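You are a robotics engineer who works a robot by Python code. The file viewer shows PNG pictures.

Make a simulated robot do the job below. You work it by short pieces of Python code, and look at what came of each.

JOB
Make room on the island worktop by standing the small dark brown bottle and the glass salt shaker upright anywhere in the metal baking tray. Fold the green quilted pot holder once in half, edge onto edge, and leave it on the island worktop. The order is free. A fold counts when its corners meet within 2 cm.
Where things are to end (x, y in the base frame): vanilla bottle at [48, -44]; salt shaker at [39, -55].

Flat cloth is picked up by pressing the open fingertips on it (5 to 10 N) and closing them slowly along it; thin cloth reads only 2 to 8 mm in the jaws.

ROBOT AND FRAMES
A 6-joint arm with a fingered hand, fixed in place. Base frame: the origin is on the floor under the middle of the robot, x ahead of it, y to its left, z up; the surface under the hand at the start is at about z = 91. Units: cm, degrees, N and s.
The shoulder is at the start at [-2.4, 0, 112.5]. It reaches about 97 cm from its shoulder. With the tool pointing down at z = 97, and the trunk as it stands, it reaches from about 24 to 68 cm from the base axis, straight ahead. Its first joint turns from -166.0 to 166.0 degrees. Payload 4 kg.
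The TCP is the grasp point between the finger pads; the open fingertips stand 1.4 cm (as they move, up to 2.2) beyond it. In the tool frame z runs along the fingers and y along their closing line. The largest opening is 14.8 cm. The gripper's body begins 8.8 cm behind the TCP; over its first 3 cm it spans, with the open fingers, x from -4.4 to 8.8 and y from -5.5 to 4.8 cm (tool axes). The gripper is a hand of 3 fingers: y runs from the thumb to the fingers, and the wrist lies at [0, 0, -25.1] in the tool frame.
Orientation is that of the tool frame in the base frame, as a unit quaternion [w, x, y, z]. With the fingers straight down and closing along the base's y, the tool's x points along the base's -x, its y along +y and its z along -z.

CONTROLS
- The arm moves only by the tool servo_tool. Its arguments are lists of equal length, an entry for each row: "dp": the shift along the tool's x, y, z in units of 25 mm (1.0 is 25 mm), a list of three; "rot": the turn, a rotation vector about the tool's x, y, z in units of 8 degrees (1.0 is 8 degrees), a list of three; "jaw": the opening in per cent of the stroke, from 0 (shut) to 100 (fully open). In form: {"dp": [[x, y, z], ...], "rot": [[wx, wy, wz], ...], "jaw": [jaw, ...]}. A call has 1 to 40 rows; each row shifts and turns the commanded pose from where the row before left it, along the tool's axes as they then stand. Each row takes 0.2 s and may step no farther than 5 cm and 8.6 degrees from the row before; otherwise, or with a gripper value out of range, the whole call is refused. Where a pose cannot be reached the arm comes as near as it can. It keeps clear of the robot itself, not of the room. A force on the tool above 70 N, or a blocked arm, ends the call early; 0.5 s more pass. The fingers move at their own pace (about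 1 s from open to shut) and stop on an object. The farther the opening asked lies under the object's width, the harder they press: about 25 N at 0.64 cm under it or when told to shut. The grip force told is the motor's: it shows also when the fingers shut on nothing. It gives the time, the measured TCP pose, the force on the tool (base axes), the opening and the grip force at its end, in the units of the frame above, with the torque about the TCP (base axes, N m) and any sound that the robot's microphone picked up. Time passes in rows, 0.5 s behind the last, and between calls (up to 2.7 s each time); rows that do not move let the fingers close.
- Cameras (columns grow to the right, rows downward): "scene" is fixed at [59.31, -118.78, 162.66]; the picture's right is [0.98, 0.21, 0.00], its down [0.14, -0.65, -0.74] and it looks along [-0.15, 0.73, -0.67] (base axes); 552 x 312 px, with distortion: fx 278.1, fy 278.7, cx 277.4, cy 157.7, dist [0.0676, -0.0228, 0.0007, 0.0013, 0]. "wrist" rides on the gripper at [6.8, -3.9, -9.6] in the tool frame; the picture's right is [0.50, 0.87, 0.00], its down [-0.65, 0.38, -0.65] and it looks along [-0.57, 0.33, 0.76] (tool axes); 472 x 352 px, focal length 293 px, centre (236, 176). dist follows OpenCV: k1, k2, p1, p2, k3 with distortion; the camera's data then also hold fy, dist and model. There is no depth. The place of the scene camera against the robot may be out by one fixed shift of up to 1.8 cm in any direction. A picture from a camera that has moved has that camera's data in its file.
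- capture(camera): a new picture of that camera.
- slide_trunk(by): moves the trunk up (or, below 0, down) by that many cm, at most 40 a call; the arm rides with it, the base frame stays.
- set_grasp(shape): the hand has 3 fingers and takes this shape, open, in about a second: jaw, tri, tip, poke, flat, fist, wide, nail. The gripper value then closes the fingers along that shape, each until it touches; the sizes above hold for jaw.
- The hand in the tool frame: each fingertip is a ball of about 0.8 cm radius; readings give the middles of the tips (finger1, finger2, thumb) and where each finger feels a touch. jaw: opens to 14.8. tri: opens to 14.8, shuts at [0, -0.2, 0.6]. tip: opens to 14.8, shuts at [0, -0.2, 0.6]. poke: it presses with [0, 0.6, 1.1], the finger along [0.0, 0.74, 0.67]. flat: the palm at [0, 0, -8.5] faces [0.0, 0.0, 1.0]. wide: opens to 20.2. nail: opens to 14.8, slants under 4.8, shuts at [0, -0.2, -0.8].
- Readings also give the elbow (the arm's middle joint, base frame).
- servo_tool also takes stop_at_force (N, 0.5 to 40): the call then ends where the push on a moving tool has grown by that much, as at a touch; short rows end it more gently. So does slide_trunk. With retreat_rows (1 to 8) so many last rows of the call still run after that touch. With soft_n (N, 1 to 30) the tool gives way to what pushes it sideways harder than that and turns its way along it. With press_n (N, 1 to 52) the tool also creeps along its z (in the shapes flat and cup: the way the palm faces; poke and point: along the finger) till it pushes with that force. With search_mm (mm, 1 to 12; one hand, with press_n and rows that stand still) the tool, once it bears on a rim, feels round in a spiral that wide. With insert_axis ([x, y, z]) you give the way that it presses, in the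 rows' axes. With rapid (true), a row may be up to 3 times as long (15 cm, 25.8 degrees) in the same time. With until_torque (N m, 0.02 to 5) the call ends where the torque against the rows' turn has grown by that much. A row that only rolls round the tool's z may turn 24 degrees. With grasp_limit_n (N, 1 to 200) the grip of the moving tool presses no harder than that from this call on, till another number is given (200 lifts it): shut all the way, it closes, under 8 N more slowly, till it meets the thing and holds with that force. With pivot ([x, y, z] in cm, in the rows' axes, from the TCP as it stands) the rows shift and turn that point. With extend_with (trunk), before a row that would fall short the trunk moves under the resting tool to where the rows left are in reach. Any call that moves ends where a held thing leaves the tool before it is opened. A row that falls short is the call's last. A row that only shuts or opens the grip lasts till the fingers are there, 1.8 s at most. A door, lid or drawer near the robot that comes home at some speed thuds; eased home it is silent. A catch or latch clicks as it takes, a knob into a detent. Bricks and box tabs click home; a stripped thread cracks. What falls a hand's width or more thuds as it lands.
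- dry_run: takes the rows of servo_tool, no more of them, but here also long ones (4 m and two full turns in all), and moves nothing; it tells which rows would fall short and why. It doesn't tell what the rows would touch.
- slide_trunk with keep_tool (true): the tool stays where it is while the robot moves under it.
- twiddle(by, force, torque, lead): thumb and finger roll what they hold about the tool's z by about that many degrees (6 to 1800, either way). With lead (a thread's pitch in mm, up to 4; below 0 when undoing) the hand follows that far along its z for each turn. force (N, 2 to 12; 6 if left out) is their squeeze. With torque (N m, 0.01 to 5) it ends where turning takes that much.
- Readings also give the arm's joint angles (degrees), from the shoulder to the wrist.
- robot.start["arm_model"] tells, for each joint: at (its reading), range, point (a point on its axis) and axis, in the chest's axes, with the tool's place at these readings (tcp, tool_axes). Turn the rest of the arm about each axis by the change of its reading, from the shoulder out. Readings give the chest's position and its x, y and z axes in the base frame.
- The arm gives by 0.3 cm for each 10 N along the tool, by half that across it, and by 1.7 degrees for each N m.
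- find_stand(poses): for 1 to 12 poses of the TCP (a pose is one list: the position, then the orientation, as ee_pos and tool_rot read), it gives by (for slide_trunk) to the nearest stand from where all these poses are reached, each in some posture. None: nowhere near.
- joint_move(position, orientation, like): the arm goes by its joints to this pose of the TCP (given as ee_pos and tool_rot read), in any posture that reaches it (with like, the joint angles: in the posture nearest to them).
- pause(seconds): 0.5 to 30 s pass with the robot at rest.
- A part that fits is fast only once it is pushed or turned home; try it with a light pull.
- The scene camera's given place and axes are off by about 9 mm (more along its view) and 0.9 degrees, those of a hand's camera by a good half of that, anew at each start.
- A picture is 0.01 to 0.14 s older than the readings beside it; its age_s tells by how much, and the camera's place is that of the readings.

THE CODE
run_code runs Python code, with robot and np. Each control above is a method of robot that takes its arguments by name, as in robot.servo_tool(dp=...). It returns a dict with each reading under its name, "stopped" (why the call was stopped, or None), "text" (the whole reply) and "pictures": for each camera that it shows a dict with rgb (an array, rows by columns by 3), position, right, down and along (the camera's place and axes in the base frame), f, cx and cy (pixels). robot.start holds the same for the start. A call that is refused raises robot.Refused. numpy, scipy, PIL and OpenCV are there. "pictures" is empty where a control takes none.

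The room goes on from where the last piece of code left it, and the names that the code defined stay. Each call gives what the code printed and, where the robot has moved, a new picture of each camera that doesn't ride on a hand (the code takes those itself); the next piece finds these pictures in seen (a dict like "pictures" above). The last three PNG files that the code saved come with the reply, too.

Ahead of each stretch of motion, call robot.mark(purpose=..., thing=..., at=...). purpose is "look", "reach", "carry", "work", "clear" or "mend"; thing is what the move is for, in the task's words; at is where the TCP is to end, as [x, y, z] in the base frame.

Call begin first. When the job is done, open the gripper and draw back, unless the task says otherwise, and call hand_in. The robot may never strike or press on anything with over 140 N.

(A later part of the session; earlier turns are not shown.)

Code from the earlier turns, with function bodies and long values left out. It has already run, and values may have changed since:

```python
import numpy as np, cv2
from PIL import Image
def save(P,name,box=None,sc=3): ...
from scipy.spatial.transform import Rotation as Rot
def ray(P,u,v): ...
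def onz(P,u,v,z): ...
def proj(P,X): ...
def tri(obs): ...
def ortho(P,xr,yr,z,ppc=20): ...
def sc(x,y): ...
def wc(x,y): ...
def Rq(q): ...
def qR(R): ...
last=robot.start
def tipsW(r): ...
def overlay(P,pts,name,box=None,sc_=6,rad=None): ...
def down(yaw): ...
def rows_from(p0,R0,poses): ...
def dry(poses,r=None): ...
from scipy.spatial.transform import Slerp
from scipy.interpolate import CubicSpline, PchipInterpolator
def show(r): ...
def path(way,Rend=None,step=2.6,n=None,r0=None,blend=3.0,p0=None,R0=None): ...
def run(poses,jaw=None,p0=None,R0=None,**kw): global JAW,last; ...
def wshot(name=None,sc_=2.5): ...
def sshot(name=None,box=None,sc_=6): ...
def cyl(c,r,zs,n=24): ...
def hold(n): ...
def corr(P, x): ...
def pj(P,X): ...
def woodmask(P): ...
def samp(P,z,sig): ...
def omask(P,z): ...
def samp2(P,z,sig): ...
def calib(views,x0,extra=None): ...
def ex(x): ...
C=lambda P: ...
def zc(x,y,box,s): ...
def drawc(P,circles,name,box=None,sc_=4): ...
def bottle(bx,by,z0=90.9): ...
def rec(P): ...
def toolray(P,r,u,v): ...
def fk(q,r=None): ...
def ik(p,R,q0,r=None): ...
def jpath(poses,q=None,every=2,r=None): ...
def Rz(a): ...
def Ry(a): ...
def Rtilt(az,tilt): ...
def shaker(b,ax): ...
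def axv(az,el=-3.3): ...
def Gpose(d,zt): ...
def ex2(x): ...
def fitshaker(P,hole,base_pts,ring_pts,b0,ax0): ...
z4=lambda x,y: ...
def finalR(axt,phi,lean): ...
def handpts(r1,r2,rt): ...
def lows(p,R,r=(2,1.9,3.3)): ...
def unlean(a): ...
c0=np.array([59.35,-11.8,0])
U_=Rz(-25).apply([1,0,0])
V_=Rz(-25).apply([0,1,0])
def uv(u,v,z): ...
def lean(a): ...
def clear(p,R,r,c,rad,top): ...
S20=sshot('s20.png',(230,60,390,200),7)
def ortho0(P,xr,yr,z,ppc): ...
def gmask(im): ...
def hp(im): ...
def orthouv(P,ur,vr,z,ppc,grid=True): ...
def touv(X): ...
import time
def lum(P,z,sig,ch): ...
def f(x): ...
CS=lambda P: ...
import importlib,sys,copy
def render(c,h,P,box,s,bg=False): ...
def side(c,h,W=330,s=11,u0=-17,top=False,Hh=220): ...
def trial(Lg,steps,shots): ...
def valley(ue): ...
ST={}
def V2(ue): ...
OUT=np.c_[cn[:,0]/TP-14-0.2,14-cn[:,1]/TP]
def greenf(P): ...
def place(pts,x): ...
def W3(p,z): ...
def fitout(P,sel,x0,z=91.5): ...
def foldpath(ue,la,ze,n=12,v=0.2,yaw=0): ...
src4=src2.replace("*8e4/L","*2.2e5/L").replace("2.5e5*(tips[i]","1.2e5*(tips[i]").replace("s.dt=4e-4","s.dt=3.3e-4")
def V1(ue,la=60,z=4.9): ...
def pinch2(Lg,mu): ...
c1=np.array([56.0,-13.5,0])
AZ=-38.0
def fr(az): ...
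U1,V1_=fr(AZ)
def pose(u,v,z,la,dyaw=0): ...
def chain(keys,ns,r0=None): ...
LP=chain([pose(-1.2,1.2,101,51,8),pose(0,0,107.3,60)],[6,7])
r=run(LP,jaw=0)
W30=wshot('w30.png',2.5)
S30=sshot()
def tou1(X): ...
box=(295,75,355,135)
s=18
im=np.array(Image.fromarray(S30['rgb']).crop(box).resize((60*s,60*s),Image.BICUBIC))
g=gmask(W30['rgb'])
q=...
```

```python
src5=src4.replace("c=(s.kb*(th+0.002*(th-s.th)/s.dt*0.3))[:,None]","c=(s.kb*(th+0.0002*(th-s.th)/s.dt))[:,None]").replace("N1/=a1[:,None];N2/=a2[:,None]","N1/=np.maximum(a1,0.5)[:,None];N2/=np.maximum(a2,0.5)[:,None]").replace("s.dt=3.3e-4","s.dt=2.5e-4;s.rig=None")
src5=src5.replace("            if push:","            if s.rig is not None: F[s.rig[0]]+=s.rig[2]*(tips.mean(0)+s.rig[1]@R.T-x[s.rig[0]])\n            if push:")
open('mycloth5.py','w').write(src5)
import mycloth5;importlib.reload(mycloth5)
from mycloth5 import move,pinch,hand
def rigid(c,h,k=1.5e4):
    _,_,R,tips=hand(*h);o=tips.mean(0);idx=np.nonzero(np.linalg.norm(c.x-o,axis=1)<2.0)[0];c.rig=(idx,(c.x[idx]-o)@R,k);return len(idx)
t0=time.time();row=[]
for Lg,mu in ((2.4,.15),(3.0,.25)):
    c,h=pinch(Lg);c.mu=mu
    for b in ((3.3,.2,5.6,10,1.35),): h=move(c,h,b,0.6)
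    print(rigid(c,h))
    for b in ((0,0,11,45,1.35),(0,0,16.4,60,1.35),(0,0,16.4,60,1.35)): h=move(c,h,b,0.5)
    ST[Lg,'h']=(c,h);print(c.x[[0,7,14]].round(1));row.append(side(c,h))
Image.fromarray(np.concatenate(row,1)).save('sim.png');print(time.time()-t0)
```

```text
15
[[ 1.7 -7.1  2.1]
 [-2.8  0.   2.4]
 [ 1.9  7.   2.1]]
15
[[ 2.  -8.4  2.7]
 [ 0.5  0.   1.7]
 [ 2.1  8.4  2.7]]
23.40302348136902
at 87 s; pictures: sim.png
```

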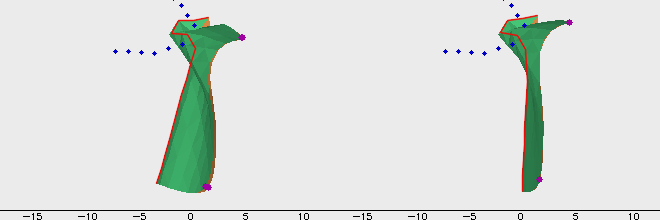

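```python
t0=time.time()
for Lg in (2.4,3.0):
    c,h=copy.deepcopy(ST[Lg,'h']);c.att=[]
    idx,off,k=c.rig;c.rig=(idx,off,4e4)
    for a in range(5):
        c.rig=(idx,Rot.from_euler('x',-6*(a+1),degrees=True).apply(off),4e4);move(c,h,h,0.1)
    move(c,h,h,0.4);ST[Lg,'g']=(c,h);print(c.x[[0,7,14]].round(1))
def trial(key,steps,shots):
    c,h=copy.deepcopy(ST[key]);ims=[]
    for i,(b,T) in enumerate(steps):
        if b=='rel': c.att=[];c.rig=None;continue
        h=move(c,h,b,T)
        if i in shots: ims.append(side(c,h));print('   ',i,'DA mid',c.x[7].round(1),'BC mid',c.x[217].round(1))
    ims.append(side(c,h,top=True));A,B,C_,D=c.x[c.corn]
    print(key,'B-A',(B-A).round(1),'C-D',(C_-D).round(1),'A',A.round(1),'maxz',c.x[:,2].max().round(1))
    return np.concatenate(ims,1)
lay=[((0,0,16.4,60,1.35),.02),((-3,0,12,55,1.35),.5),((-5,0,8.5,35,1.35),.5),((-4,0,6,0,1.35),.5),((-1.5,0,4.2,-30,1.35),.5),((0,0,3.0,-45,1.35),.5),('rel',0),((-.8,0,4.2,-45,3.8),.6),((-.8,0,9,-45,3.8),.5),((-.8,0,9,-45,3.8),.6)]
rows=[]
for Lg in (2.4,3.0):
    im=trial((Lg,'g'),lay,(0,1,2,3,4,5,7,8,9));rows+=[im[:,:1650],im[:,1650:]]
Image.fromarray(np.concatenate(rows,0)).save('sim2.png');print(time.time()-t0)
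```

```text
[[ 2.  -5.2  1.5]
 [-3.7  0.5  3. ]
 [ 3.1  5.   1.5]]
[[ 2.6 -8.2  2.6]
 [ 0.3  0.   1.9]
 [ 2.8  8.1  2.6]]
    0 DA mid [-3.7  0.5  3. ] BC mid [ 1.4 -0.3 18. ]
    1 DA mid [-2.3  0.   0.6] BC mid [-1.5 -0.3 13.5]
    2 DA mid [0.1 0.3 0.3] BC mid [-3.1 -0.3  9.4]
    3 DA mid [-0.5  0.2  0.3] BC mid [-1.9 -0.3  5.6]
    4 DA mid [1.3 0.1 0.3] BC mid [ 0.1 -0.3  2.9]
    5 DA mid [3.  0.2 0.3] BC mid [ 1.2 -0.2  1.4]
    7 DA mid [3.3 0.1 0.3] BC mid [-10.5  -0.1   0.3]
    8 DA mid [3.3 0.1 0.3] BC mid [-10.5  -0.1   0.3]
    9 DA mid [3.3 0.1 0.3] BC mid [-10.5  -0.1   0.3]
(2.4, 'g') B-A [-13.9  -0.3  -0.1] C-D [-13.8  -0.1  -0.1] A [ 4.6 -8.3  0.4] maxz 2.5
    0 DA mid [0.3 0.  1.9] BC mid [ 1.2 -0.  18.1]
    1 DA mid [ 2.2 -0.   0.3] BC mid [-1.6 -0.  13.6]
    2 DA mid [ 2.9 -0.   0.3] BC mid [-3.2 -0.   9.6]
    3 DA mid [ 5.5 -0.2  0.3] BC mid [-1.9 -0.   5.9]
    4 DA mid [ 6.1 -0.2  0.3] BC mid [ 0.2 -0.   3.1]
    5 DA mid [ 7.  -0.2  0.3] BC mid [ 1.4 -0.   1.5]
    7 DA mid [ 7.  -0.2  0.3] BC mid [-12.6   0.1   0.3]
    8 DA mid [ 7.  -0.2  0.3] BC mid [-12.6   0.1   0.3]
    9 DA mid [ 7.  -0.2  0.3] BC mid [-12.6   0.1   0.3]
(3.0, 'g') B-A [-17.4   0.3   0. ] C-D [-17.4   0.3   0. ] A [ 5.8 -8.7  0.3] maxz 0.3
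29.27902626991272
at 87 s; pictures: sim2.png
```

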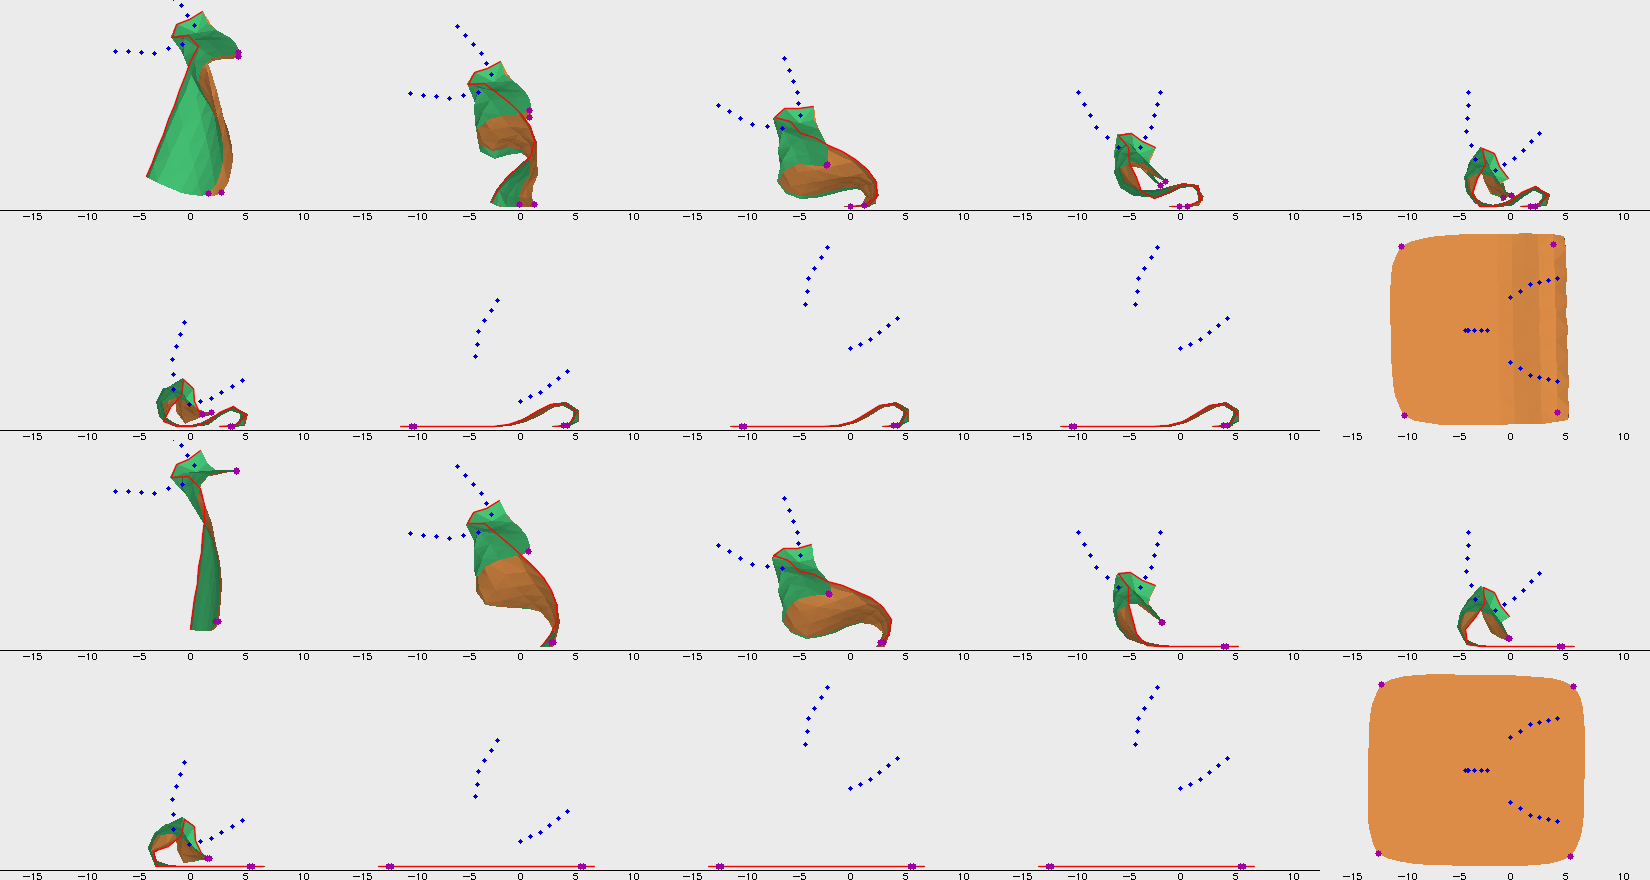

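```python
DP=chain([pose(-1.2,-0.8,104.9,60),pose(-4,-2,102.6,56,-2),pose(-6,-3,99.6,40,-4),pose(-5.6,-3.5,97.3,15,-5),pose(-3.5,-3.7,96.0,-3,-5)],[3,4,5,6,5])
q=jpath(DP,every=1);print(dry(DP))
dp,rot=rows_from(last['ee_pos'],Rq(last['tool_rot']),DP);print(np.linalg.norm(rot,axis=1).max()*8)
Image.fromarray(ortho(CS(S20),(10,95),(-65,10),93.4,14)).save('o1.png')
```

```text
0 [ 55.6 -13.4 106.8] [  -0.   15.  122. -117.   37.  143.] 0.0
1 [ 55.3 -13.4 106.2] [  -0.   16.  123. -119.   38.  145.] 0.0
2 [ 55.  -13.4 105.5] [  -0.   16.  124. -120.   38.  147.] 0.0
3 [ 54.5 -13.4 104.8] [  -0.   17.  125. -122.   39.  149.] 0.0
4 [ 53.8 -13.3 104.2] [  -0.   17.  126. -121.   39.  149.] 0.0
5 [ 53.  -13.  103.6] [  -1.   16.  127. -120.   39.  149.] 0.0
6 [ 52.1 -12.7 103. ] [  -1.   16.  128. -119.   38.  149.] 0.0
7 [ 51.4 -12.6 102.4] [  -1.   16.  128. -116.   37.  148.] 0.0
8 [ 50.7 -12.4 101.7] [  -0.   15.  128. -112.   33.  143.] 0.0
9 [ 50.1 -12.3 100.9] [   0.   15.  127. -106.   30.  138.] 0.0
10 [ 49.6 -12.2 100.2] [  1.  15. 126. -98.  27. 130.] 0.0
11 [ 49.4 -12.2  99.6] [  2.  15. 124. -88.  24. 120.] 0.0
12 [ 49.4 -12.2  99. ] [  4.  16. 121. -71.  21. 102.] 0.0
13 [ 49.4 -12.3  98.5] [  5.  16. 118. -52.  21.  83.] 0.0
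14 [ 49.4 -12.5  98.1] [  7.  18. 115. -35.  23.  65.] 0.0
15 [ 49.4 -12.6  97.7] [  9.  19. 112. -23.  27.  52.] 0.0
16 [ 49.4 -12.8  97.3] [ 10.  21. 108. -14.  31.  43.] 0.0
17 [ 49.5 -13.   97. ] [ 11.  22. 105.  -8.  35.  37.] 0.0
18 [ 49.7 -13.2  96.8] [ 13.  24. 102.  -4.  40.  33.] 0.0
19 [ 50.  -13.5  96.5] [14. 26. 98. -1. 44. 29.] 0.0
20 [ 50.4 -13.8  96.3] [15. 28. 95.  1. 48. 27.] 0.0
21 [ 50.7 -14.   96.1] [15. 30. 91.  3. 52. 25.] 0.0
22 [ 51.  -14.3  96. ] [16. 32. 88.  4. 55. 24.] 0.0
every row is in reach
fingertips at the last pose, as now bent (base frame): [[52.5, -14.0, 95.5], [50.9, -15.9, 95.4], [50.1, -13.5, 95.9]]
4.983439780170259
at 87 s; pictures: scene, o1.png
```

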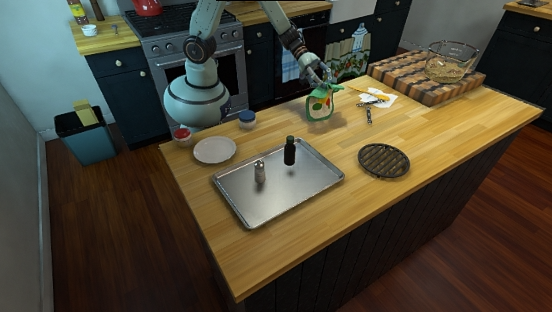

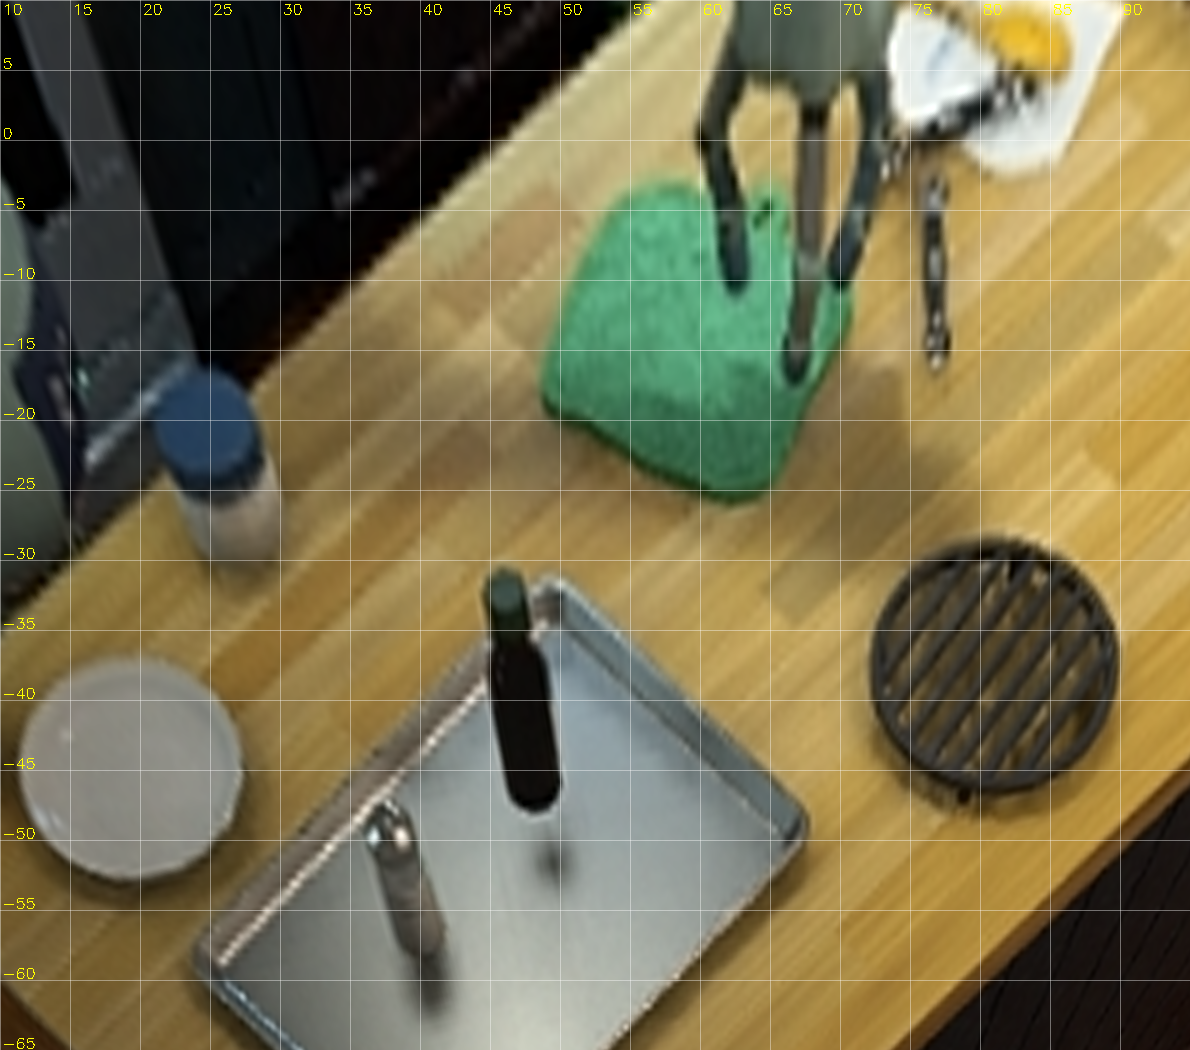

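```python
robot.mark(purpose="work",thing="green quilted pot holder",at=list(DP[-1][0]))
r=run(DP[:12],jaw=0);print(r['joint angles'])
W31=wshot('w31.png',2.5);S31=sshot('s31.png',(270,65,370,150),11)
```

```text
{'stopped': None, 'time_s': 89.7, 'ee_pos': [49.44, -12.29, 99.49], 'tool_rot': [0.312, 0.855, 0.391, 0.134], 'ft_force': [-0.3, 0.5, -0.7], 'torque': [0.04, -0.02, 0.05], 'finger_gap': 2.36, 'grasp_force': 25.0, 'fingertips': [[1.29, 0.68, 0.29], [-1.18, 0.86, 0.45], [0.06, -1.44, 0.3]]}
{"joints allow a turn about the tool's z of": [50.0, -290.0]}
[2.3, 15.1, 0.0, 124.1, -88.3, 24.0, 119.9]
at 90 s; pictures: scene, w31.png, s31.png
```

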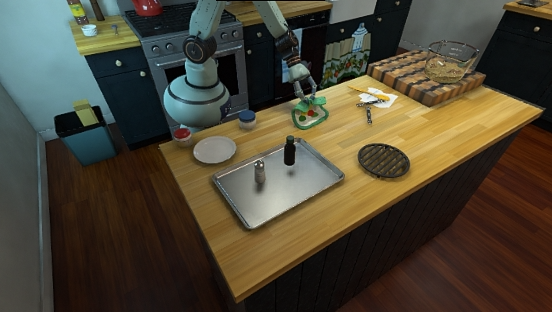

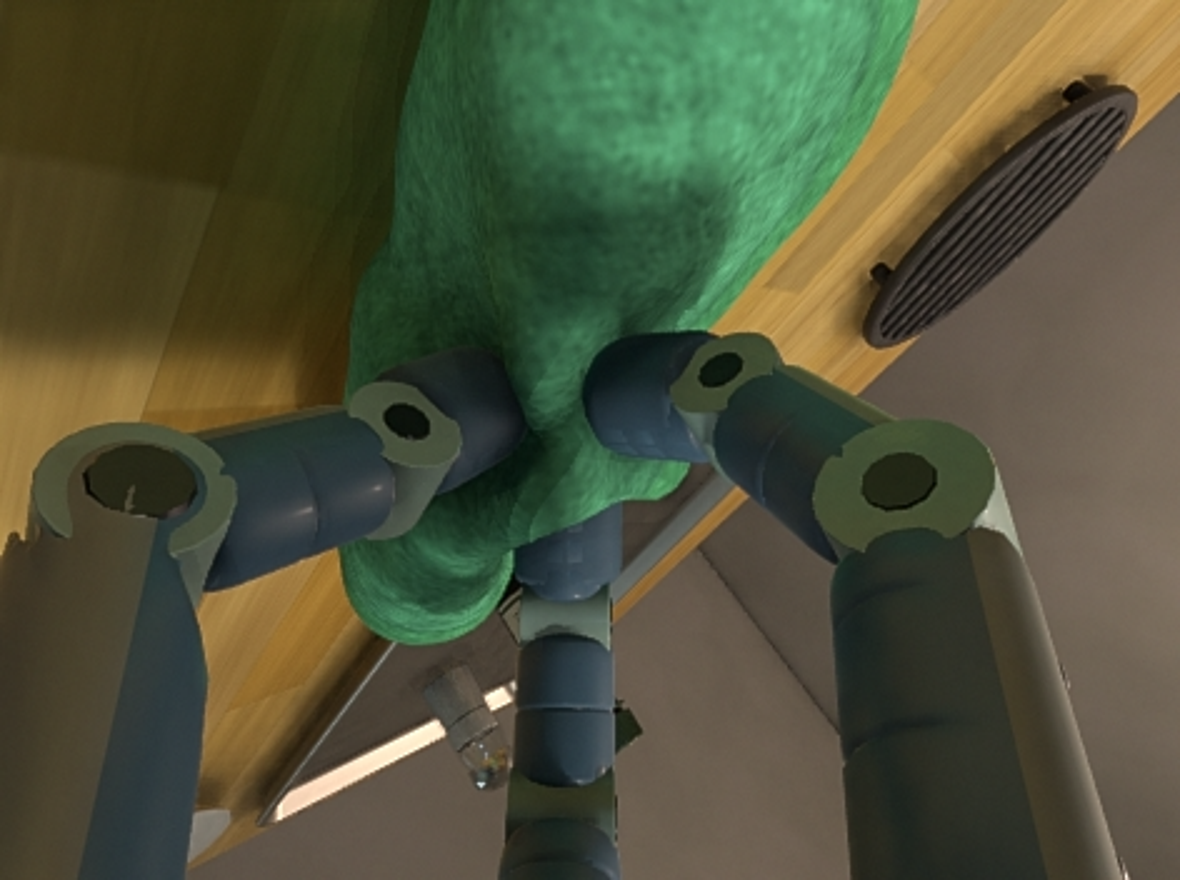

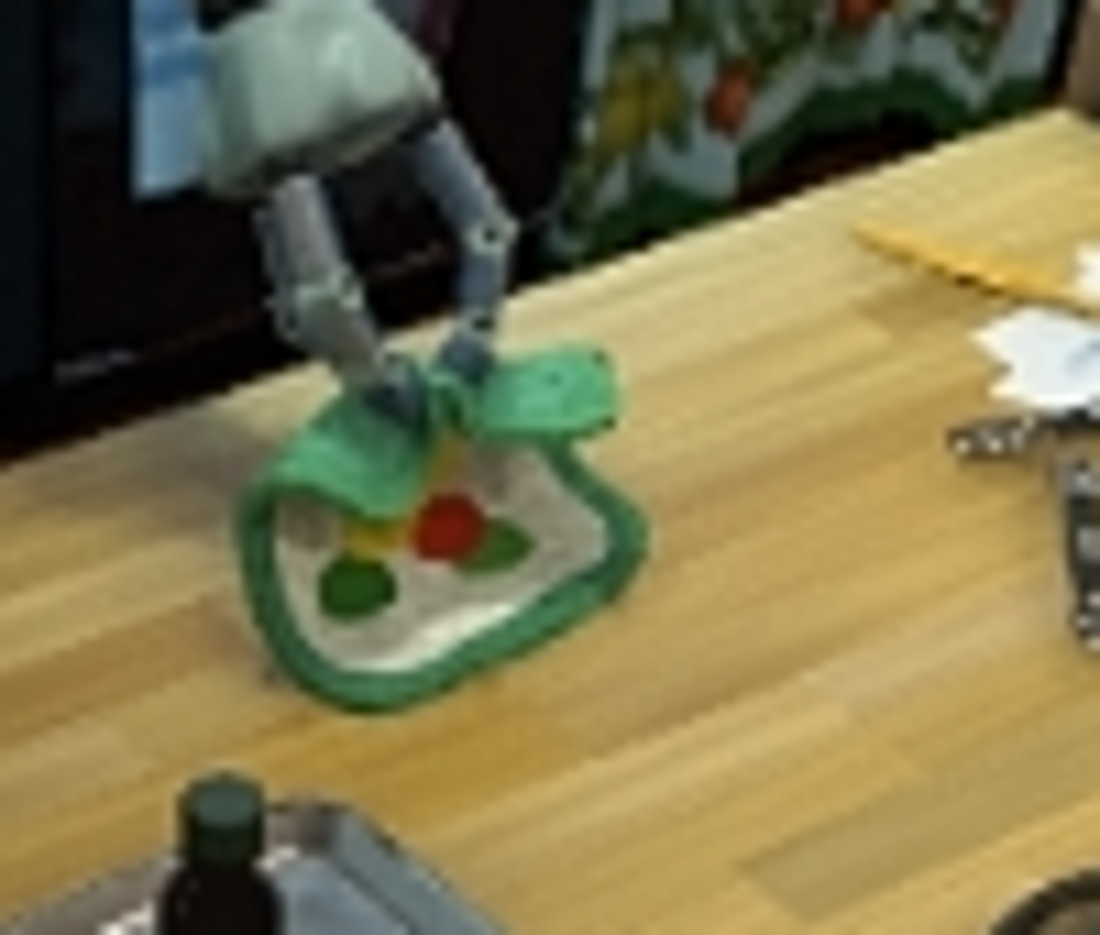

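```python
def orthof(P,c,az,ur,vr,z,ppc):
    global c0,U_,V_
    sv=(c0,U_,V_);c0=np.array([c[0],c[1],0.]);U_,V_=fr(az)
    try: return orthouv(P,ur,vr,z,ppc)
    finally: c0,U_,V_=sv
a=orthof(CS(S31),last['ee_pos'],-43,(-12,14),(-14,14),91.5,26)
r=run(DP[12:],jaw=0);print(r['joint angles'])
W32=wshot('w32.png',2.5);S32=sshot('s32.png',(270,65,370,150),11)
Image.fromarray(np.concatenate([a,orthof(CS(S32),last['ee_pos'],-43,(-12,14),(-14,14),91.5,26)],1)).save('o1.png')
```

```text
{'stopped': None, 'time_s': 92.3, 'ee_pos': [51.05, -14.09, 95.99], 'tool_rot': [-0.027, 0.912, 0.408, -0.007], 'ft_force': [-0.5, -0.3, 0.2], 'torque': [0.0, -0.06, 0.01], 'finger_gap': 2.12, 'grasp_force': 25.0, 'fingertips': [[1.37, 0.45, 0.2], [-1.15, 0.63, 0.34], [-0.1, -1.74, 0.47]]}
{"joints allow a turn about the tool's z of": [150.0, -190.0]}
[16.1, 32.1, 0.0, 88.1, 4.7, 55.3, 23.0]
at 92 s; pictures: scene, w32.png, s32.png, o1.png
```

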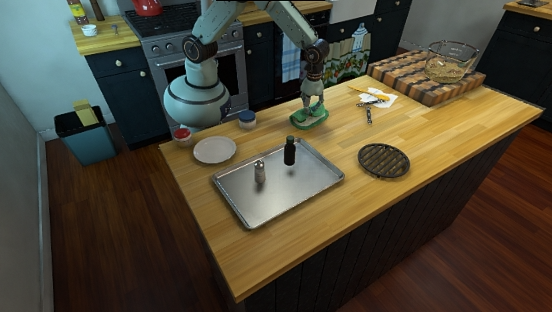

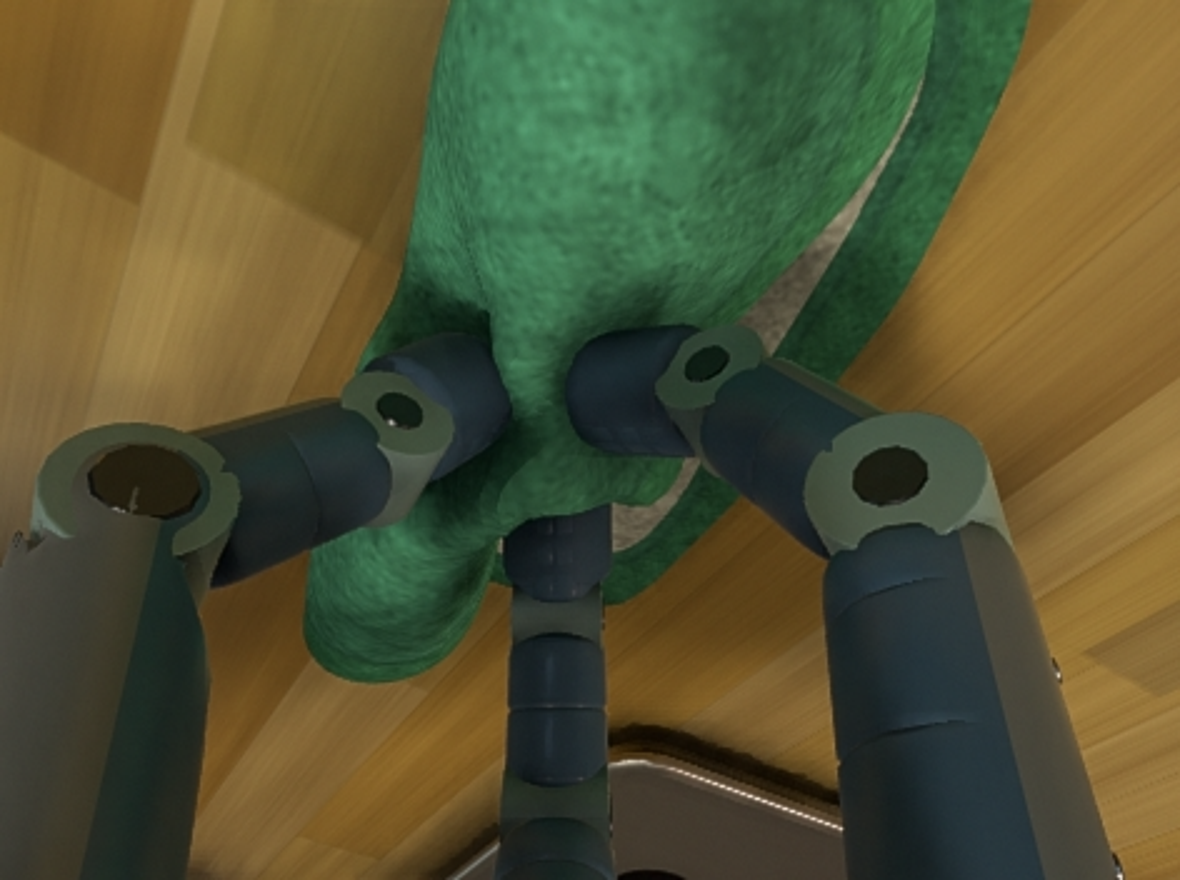

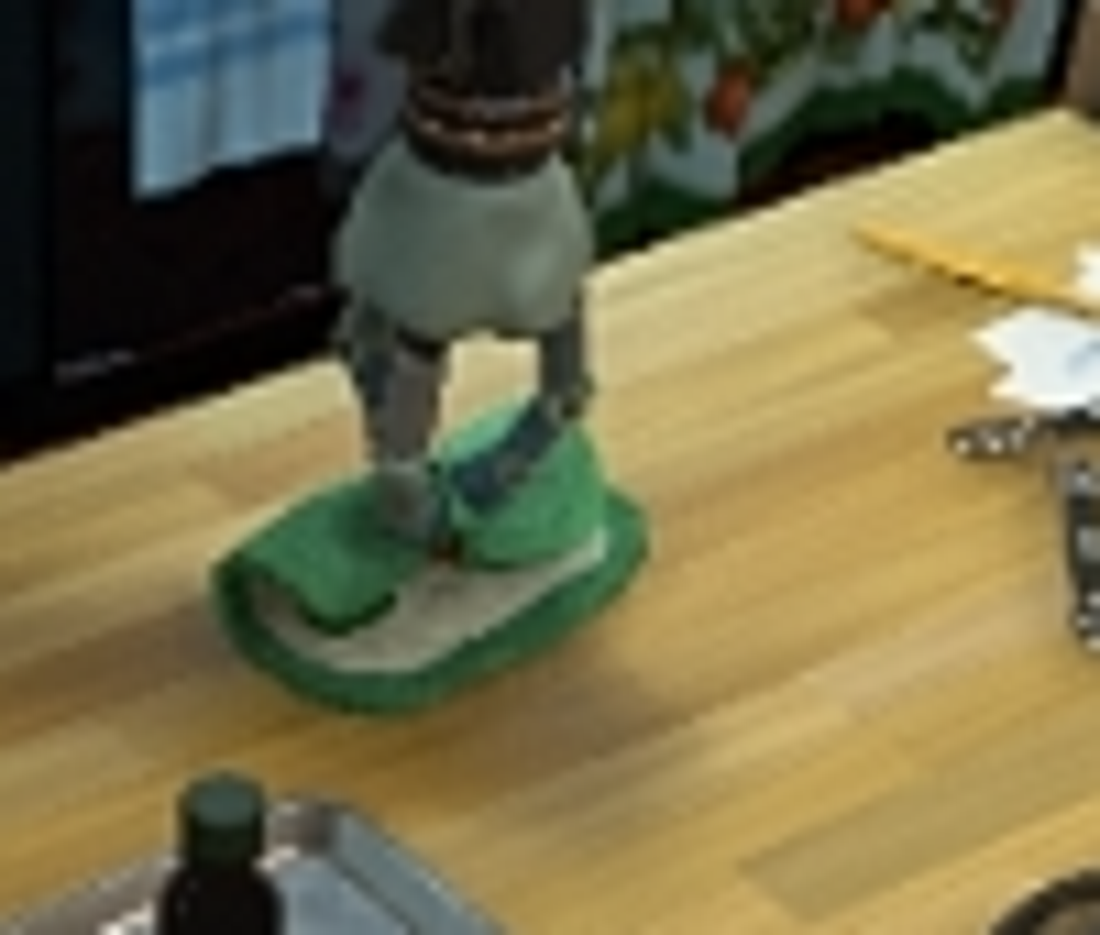

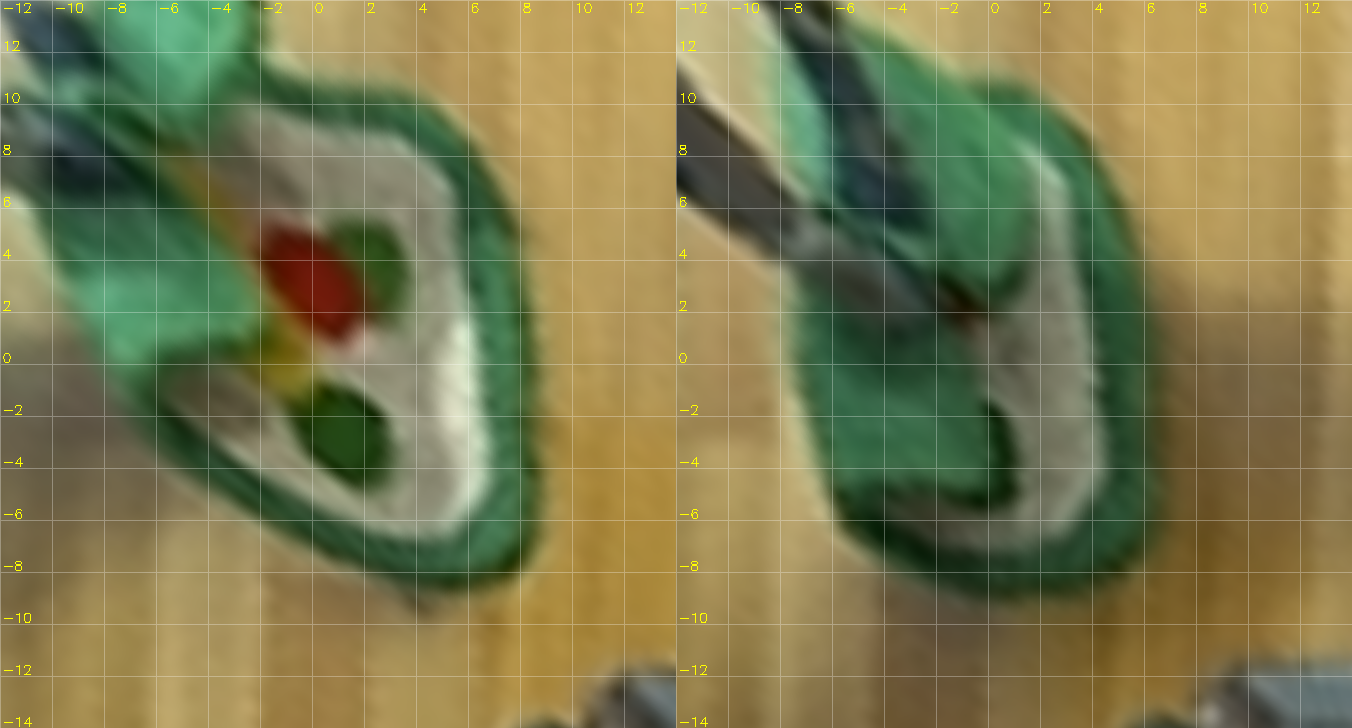

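```python
ctr=np.array(last['ee_pos'])
a=orthof(C(W32),ctr,-43,(-10,10),(-14,12),91.62,36);b=orthof(CS(S32),ctr,-43,(-10,10),(-14,12),91.5,36)
def drawout(im,pts,ur,vr,ppc,col=(255,0,0)):
    for p in pts[::5]: cv2.circle(im,(int((p[0]-ur[0])*ppc),int((vr[1]-p[1])*ppc)),1,col,-1)
BOT=OUT*[-1,1]
xb=[-3.7,0.2,4]
for im in (a,b): drawout(im,place(BOT[BOT[:,0]>0],xb),(-10,10),(-14,12),36)
Image.fromarray(np.concatenate([a,b],1)).save('o1.png')
```

```text
at 92 s; pictures: o1.png
```

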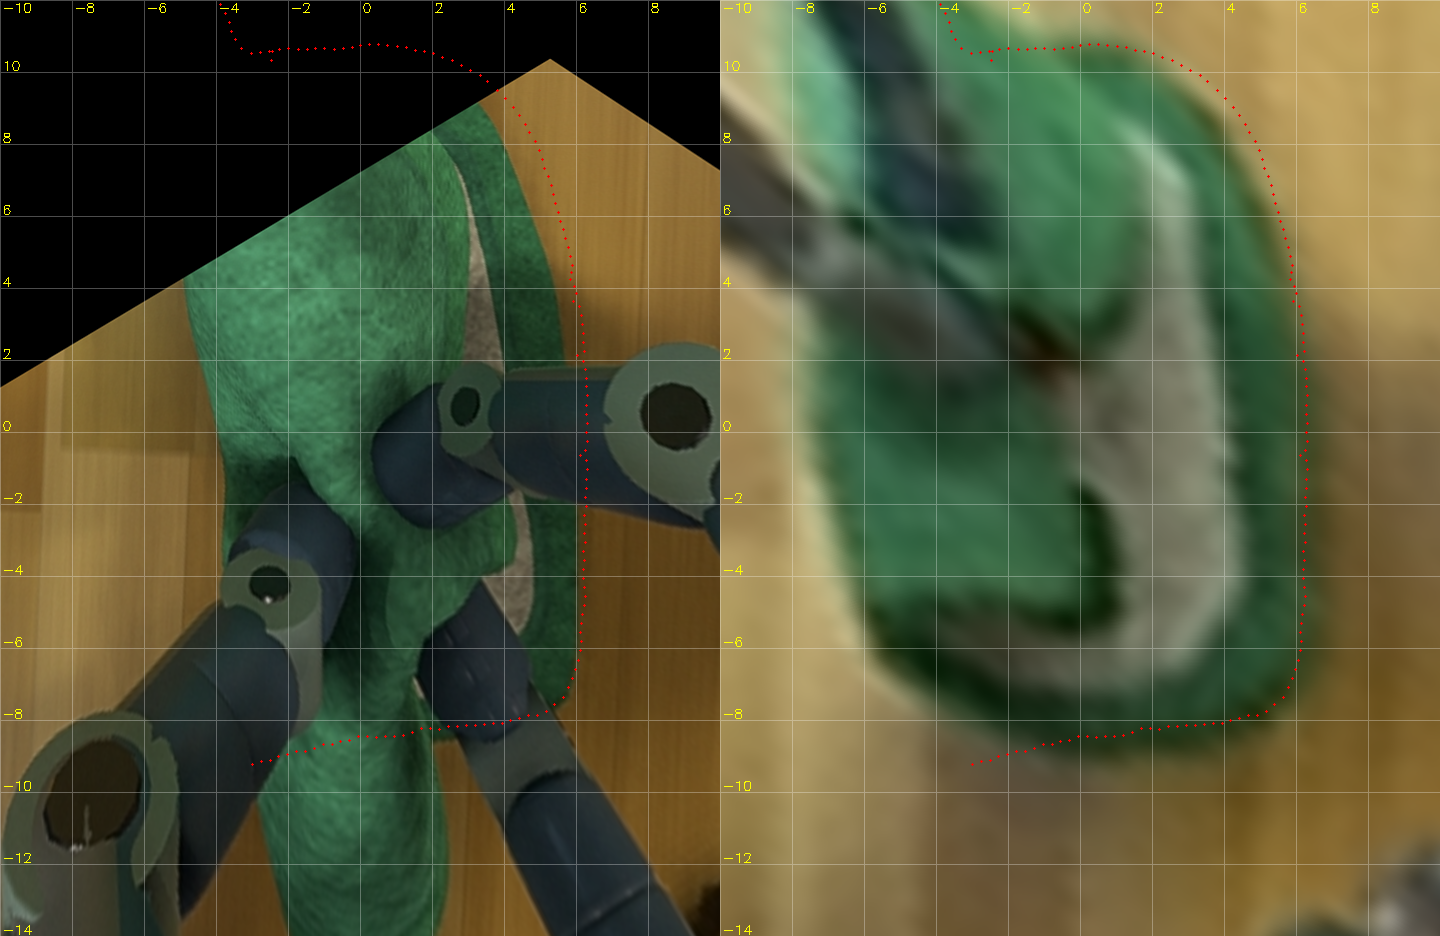

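```python
c1=np.array([ctr[0],ctr[1],0]);AZ=-43.0;U1,V1_=fr(AZ)
robot.mark(purpose="work",thing="green quilted pot holder",at=list(pose(0.5,0,93.6,0)[0]))
ks=[(0.1,95.75,-2.5,1),(0.25,95.3,-2,2.5),(0.4,94.85,-1,4),(0.48,94.45,0,5),(0.5,94.15,0,5)]+[(0.5,z,0,5) for z in np.arange(93.95,93.0,-0.15)]
r=run([pose(u,0,z,la,dy) for u,z,la,dy in ks],jaw=0,stop_at_force=3)
W33=wshot('w33.png',2.5);S33=sshot('s33.png',(280,85,350,140),15)
def both(Wp,Sp,name,xb=None,ur=(-10,10),vr=(-13,13),ppc=34):
    a=orthof(C(Wp),c1,AZ,ur,vr,91.62,ppc);b=orthof(CS(Sp),c1,AZ,ur,vr,91.5,ppc)
    if xb is not None:
        for im in (a,b): drawout(im,place(BOT[BOT[:,0]>0],xb),ur,vr,ppc)
    Image.fromarray(np.concatenate([a,b],1)).save(name)
both(W33,S33,'o1.png',[-4.05,-0.4,8]);print(tou1(tipsW(last)))
```

```text
{'stopped': "stopped in row 10: the force on the tool changed by as much as was asked; the commanded pose now lies on the row's line, as far along as the tool got", 'time_s': 94.7, 'ee_pos': [51.31, -14.5, 93.78], 'tool_rot': [-0.001, 0.895, 0.445, -0.004], 'ft_force': [-0.5, -0.4, 2.6], 'torque': [0.02, 0.02, -0.04], 'finger_gap': 2.12, 'grasp_force': 25.2, 'fingertips': [[1.36, 0.46, 0.31], [-1.15, 0.63, 0.34], [-0.02, -1.57, 0.49]]}
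{"joints allow a turn about the tool's z of": [150.0, -190.0], 'stopped in row 10': "the force on the tool changed by as much as was asked; the commanded pose now lies on the row's line, as far along as the tool got"}
[[ 0.79  1.28 93.46]
 [ 1.21 -1.2  93.44]
 [-1.09 -0.31 93.3 ]]
at 95 s; pictures: scene, w33.png, s33.png, o1.png
```

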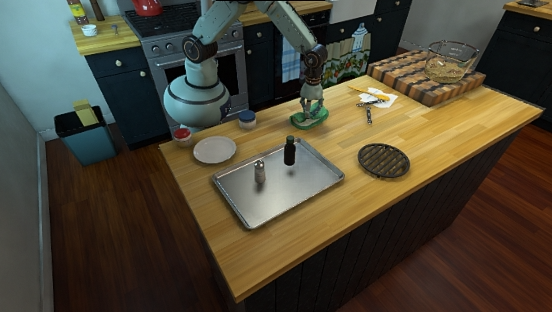

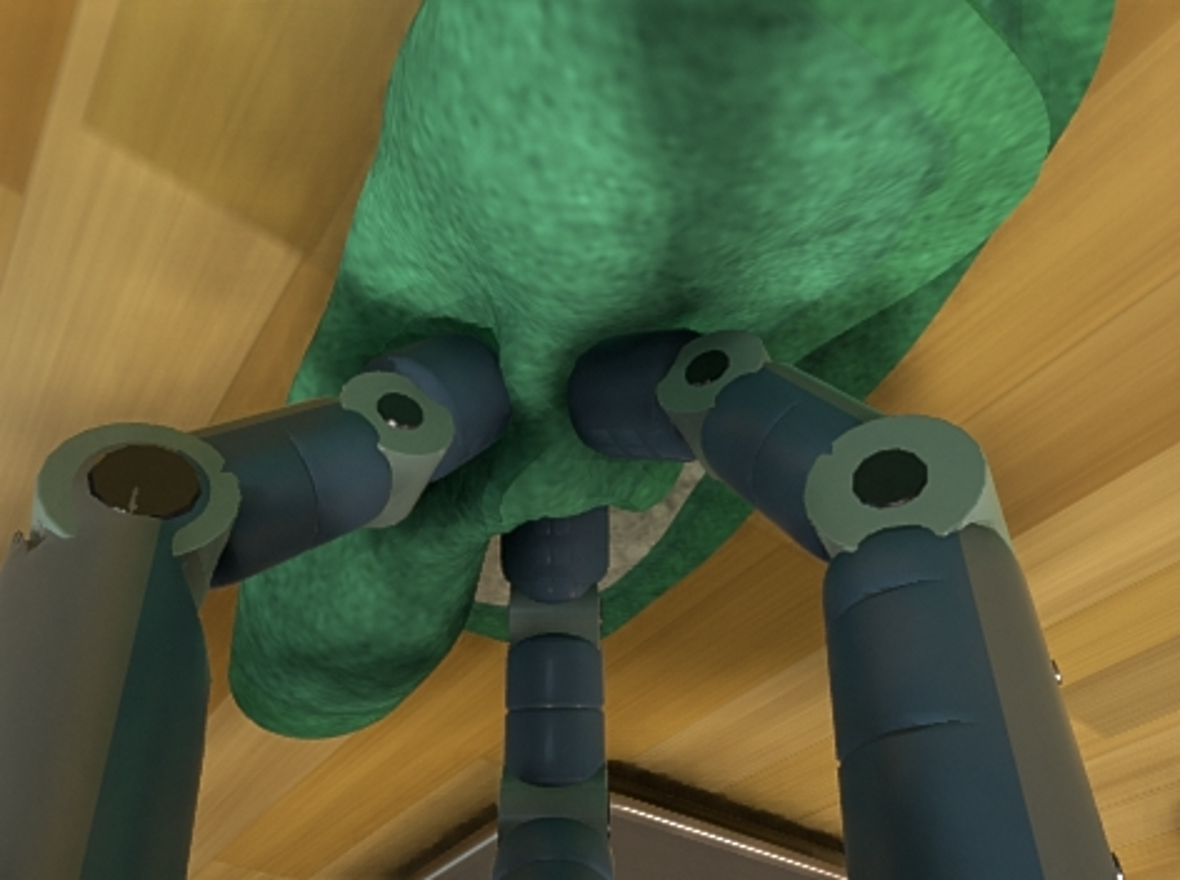

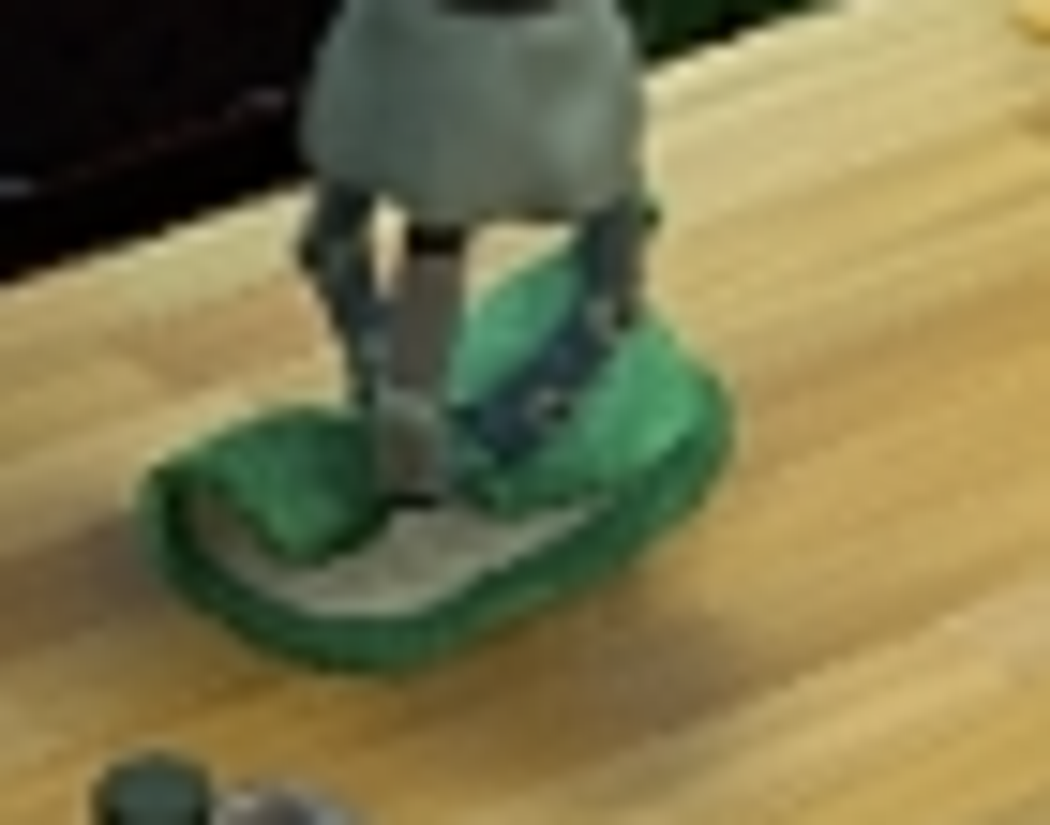

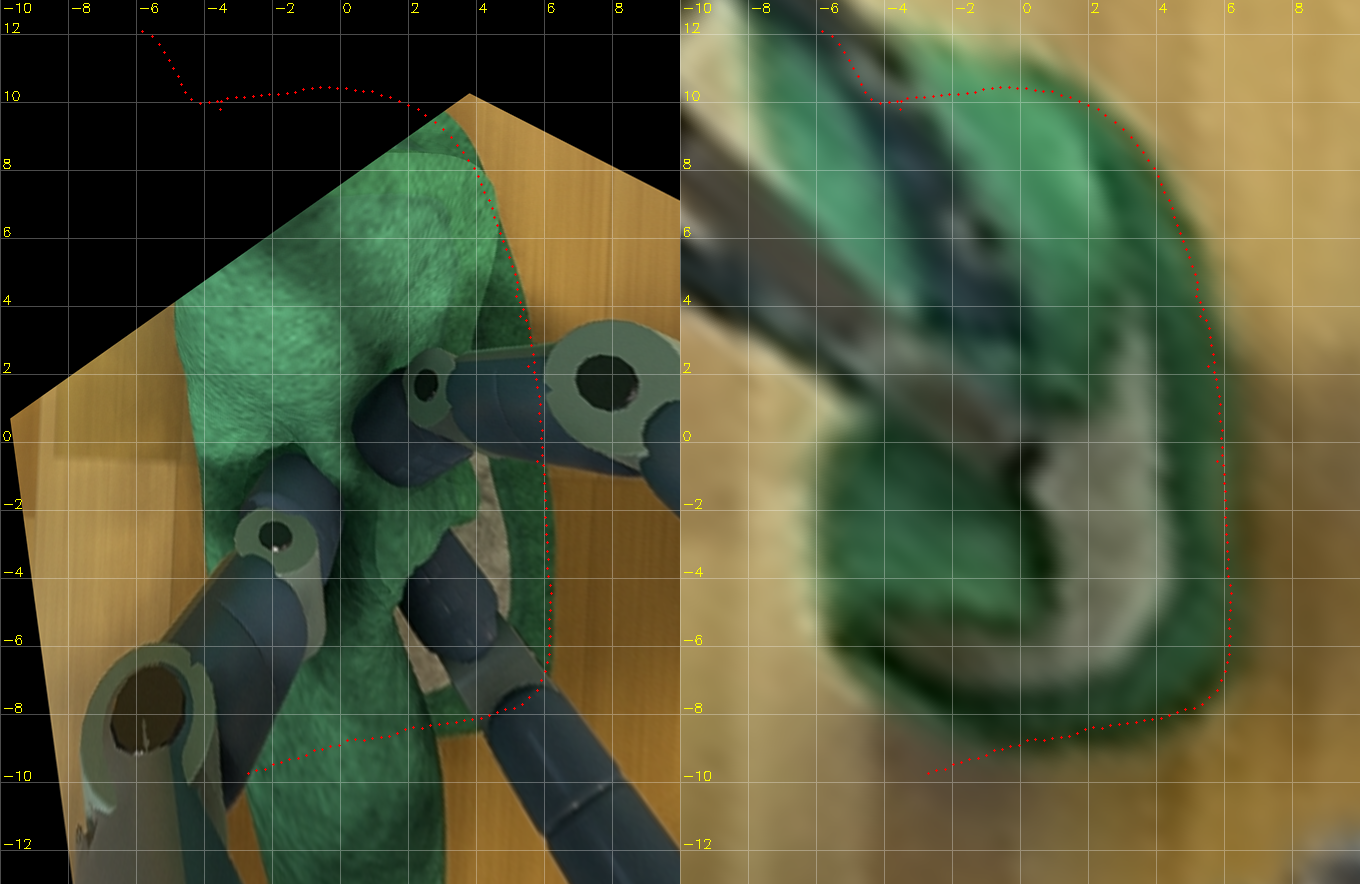

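```python
p=np.array(last['ee_pos']);R=pose(0,0,0,0,6)[1];yv=R.apply([0,1,0])
J=[13,17,21,25,29,33,37,41,44,44];P_=[]
for i,j in enumerate(J):
    q_=p+yv*max(0.8+0.074*j-1.7,0);q_[2]=np.interp(i,[0,3,9],[93.72,93.6,93.56]);P_.append((q_,R))
robot.mark(purpose="work",thing="green quilted pot holder",at=list(P_[-1][0]))
r=run(P_,jaw=J)
W34=wshot('w34.png',2.5);S34=sshot('s34.png',(280,85,350,140),15)
both(W34,S34,'o1.png',[-4.05,-0.4,8]);print(tou1(tipsW(last)))
```

```text
{'stopped': None, 'time_s': 97.2, 'ee_pos': [53.2, -15.86, 93.64], 'tool_rot': [0.0, 0.892, 0.453, -0.001], 'ft_force': [-0.2, 0.6, 1.0], 'torque': [0.03, 0.02, 0.02], 'finger_gap': 4.32, 'grasp_force': 5.0, 'fingertips': [[1.74, 0.95, 0.07], [-1.07, 0.56, -0.07], [0.06, -2.39, 0.17]]}
{"joints allow a turn about the tool's z of": [150.0, -190.0]}
[[ 3.52  2.01 93.57]
 [ 3.46 -0.82 93.71]
 [ 0.4  -0.05 93.47]]
at 98 s; pictures: scene, w34.png, s34.png, o1.png
```

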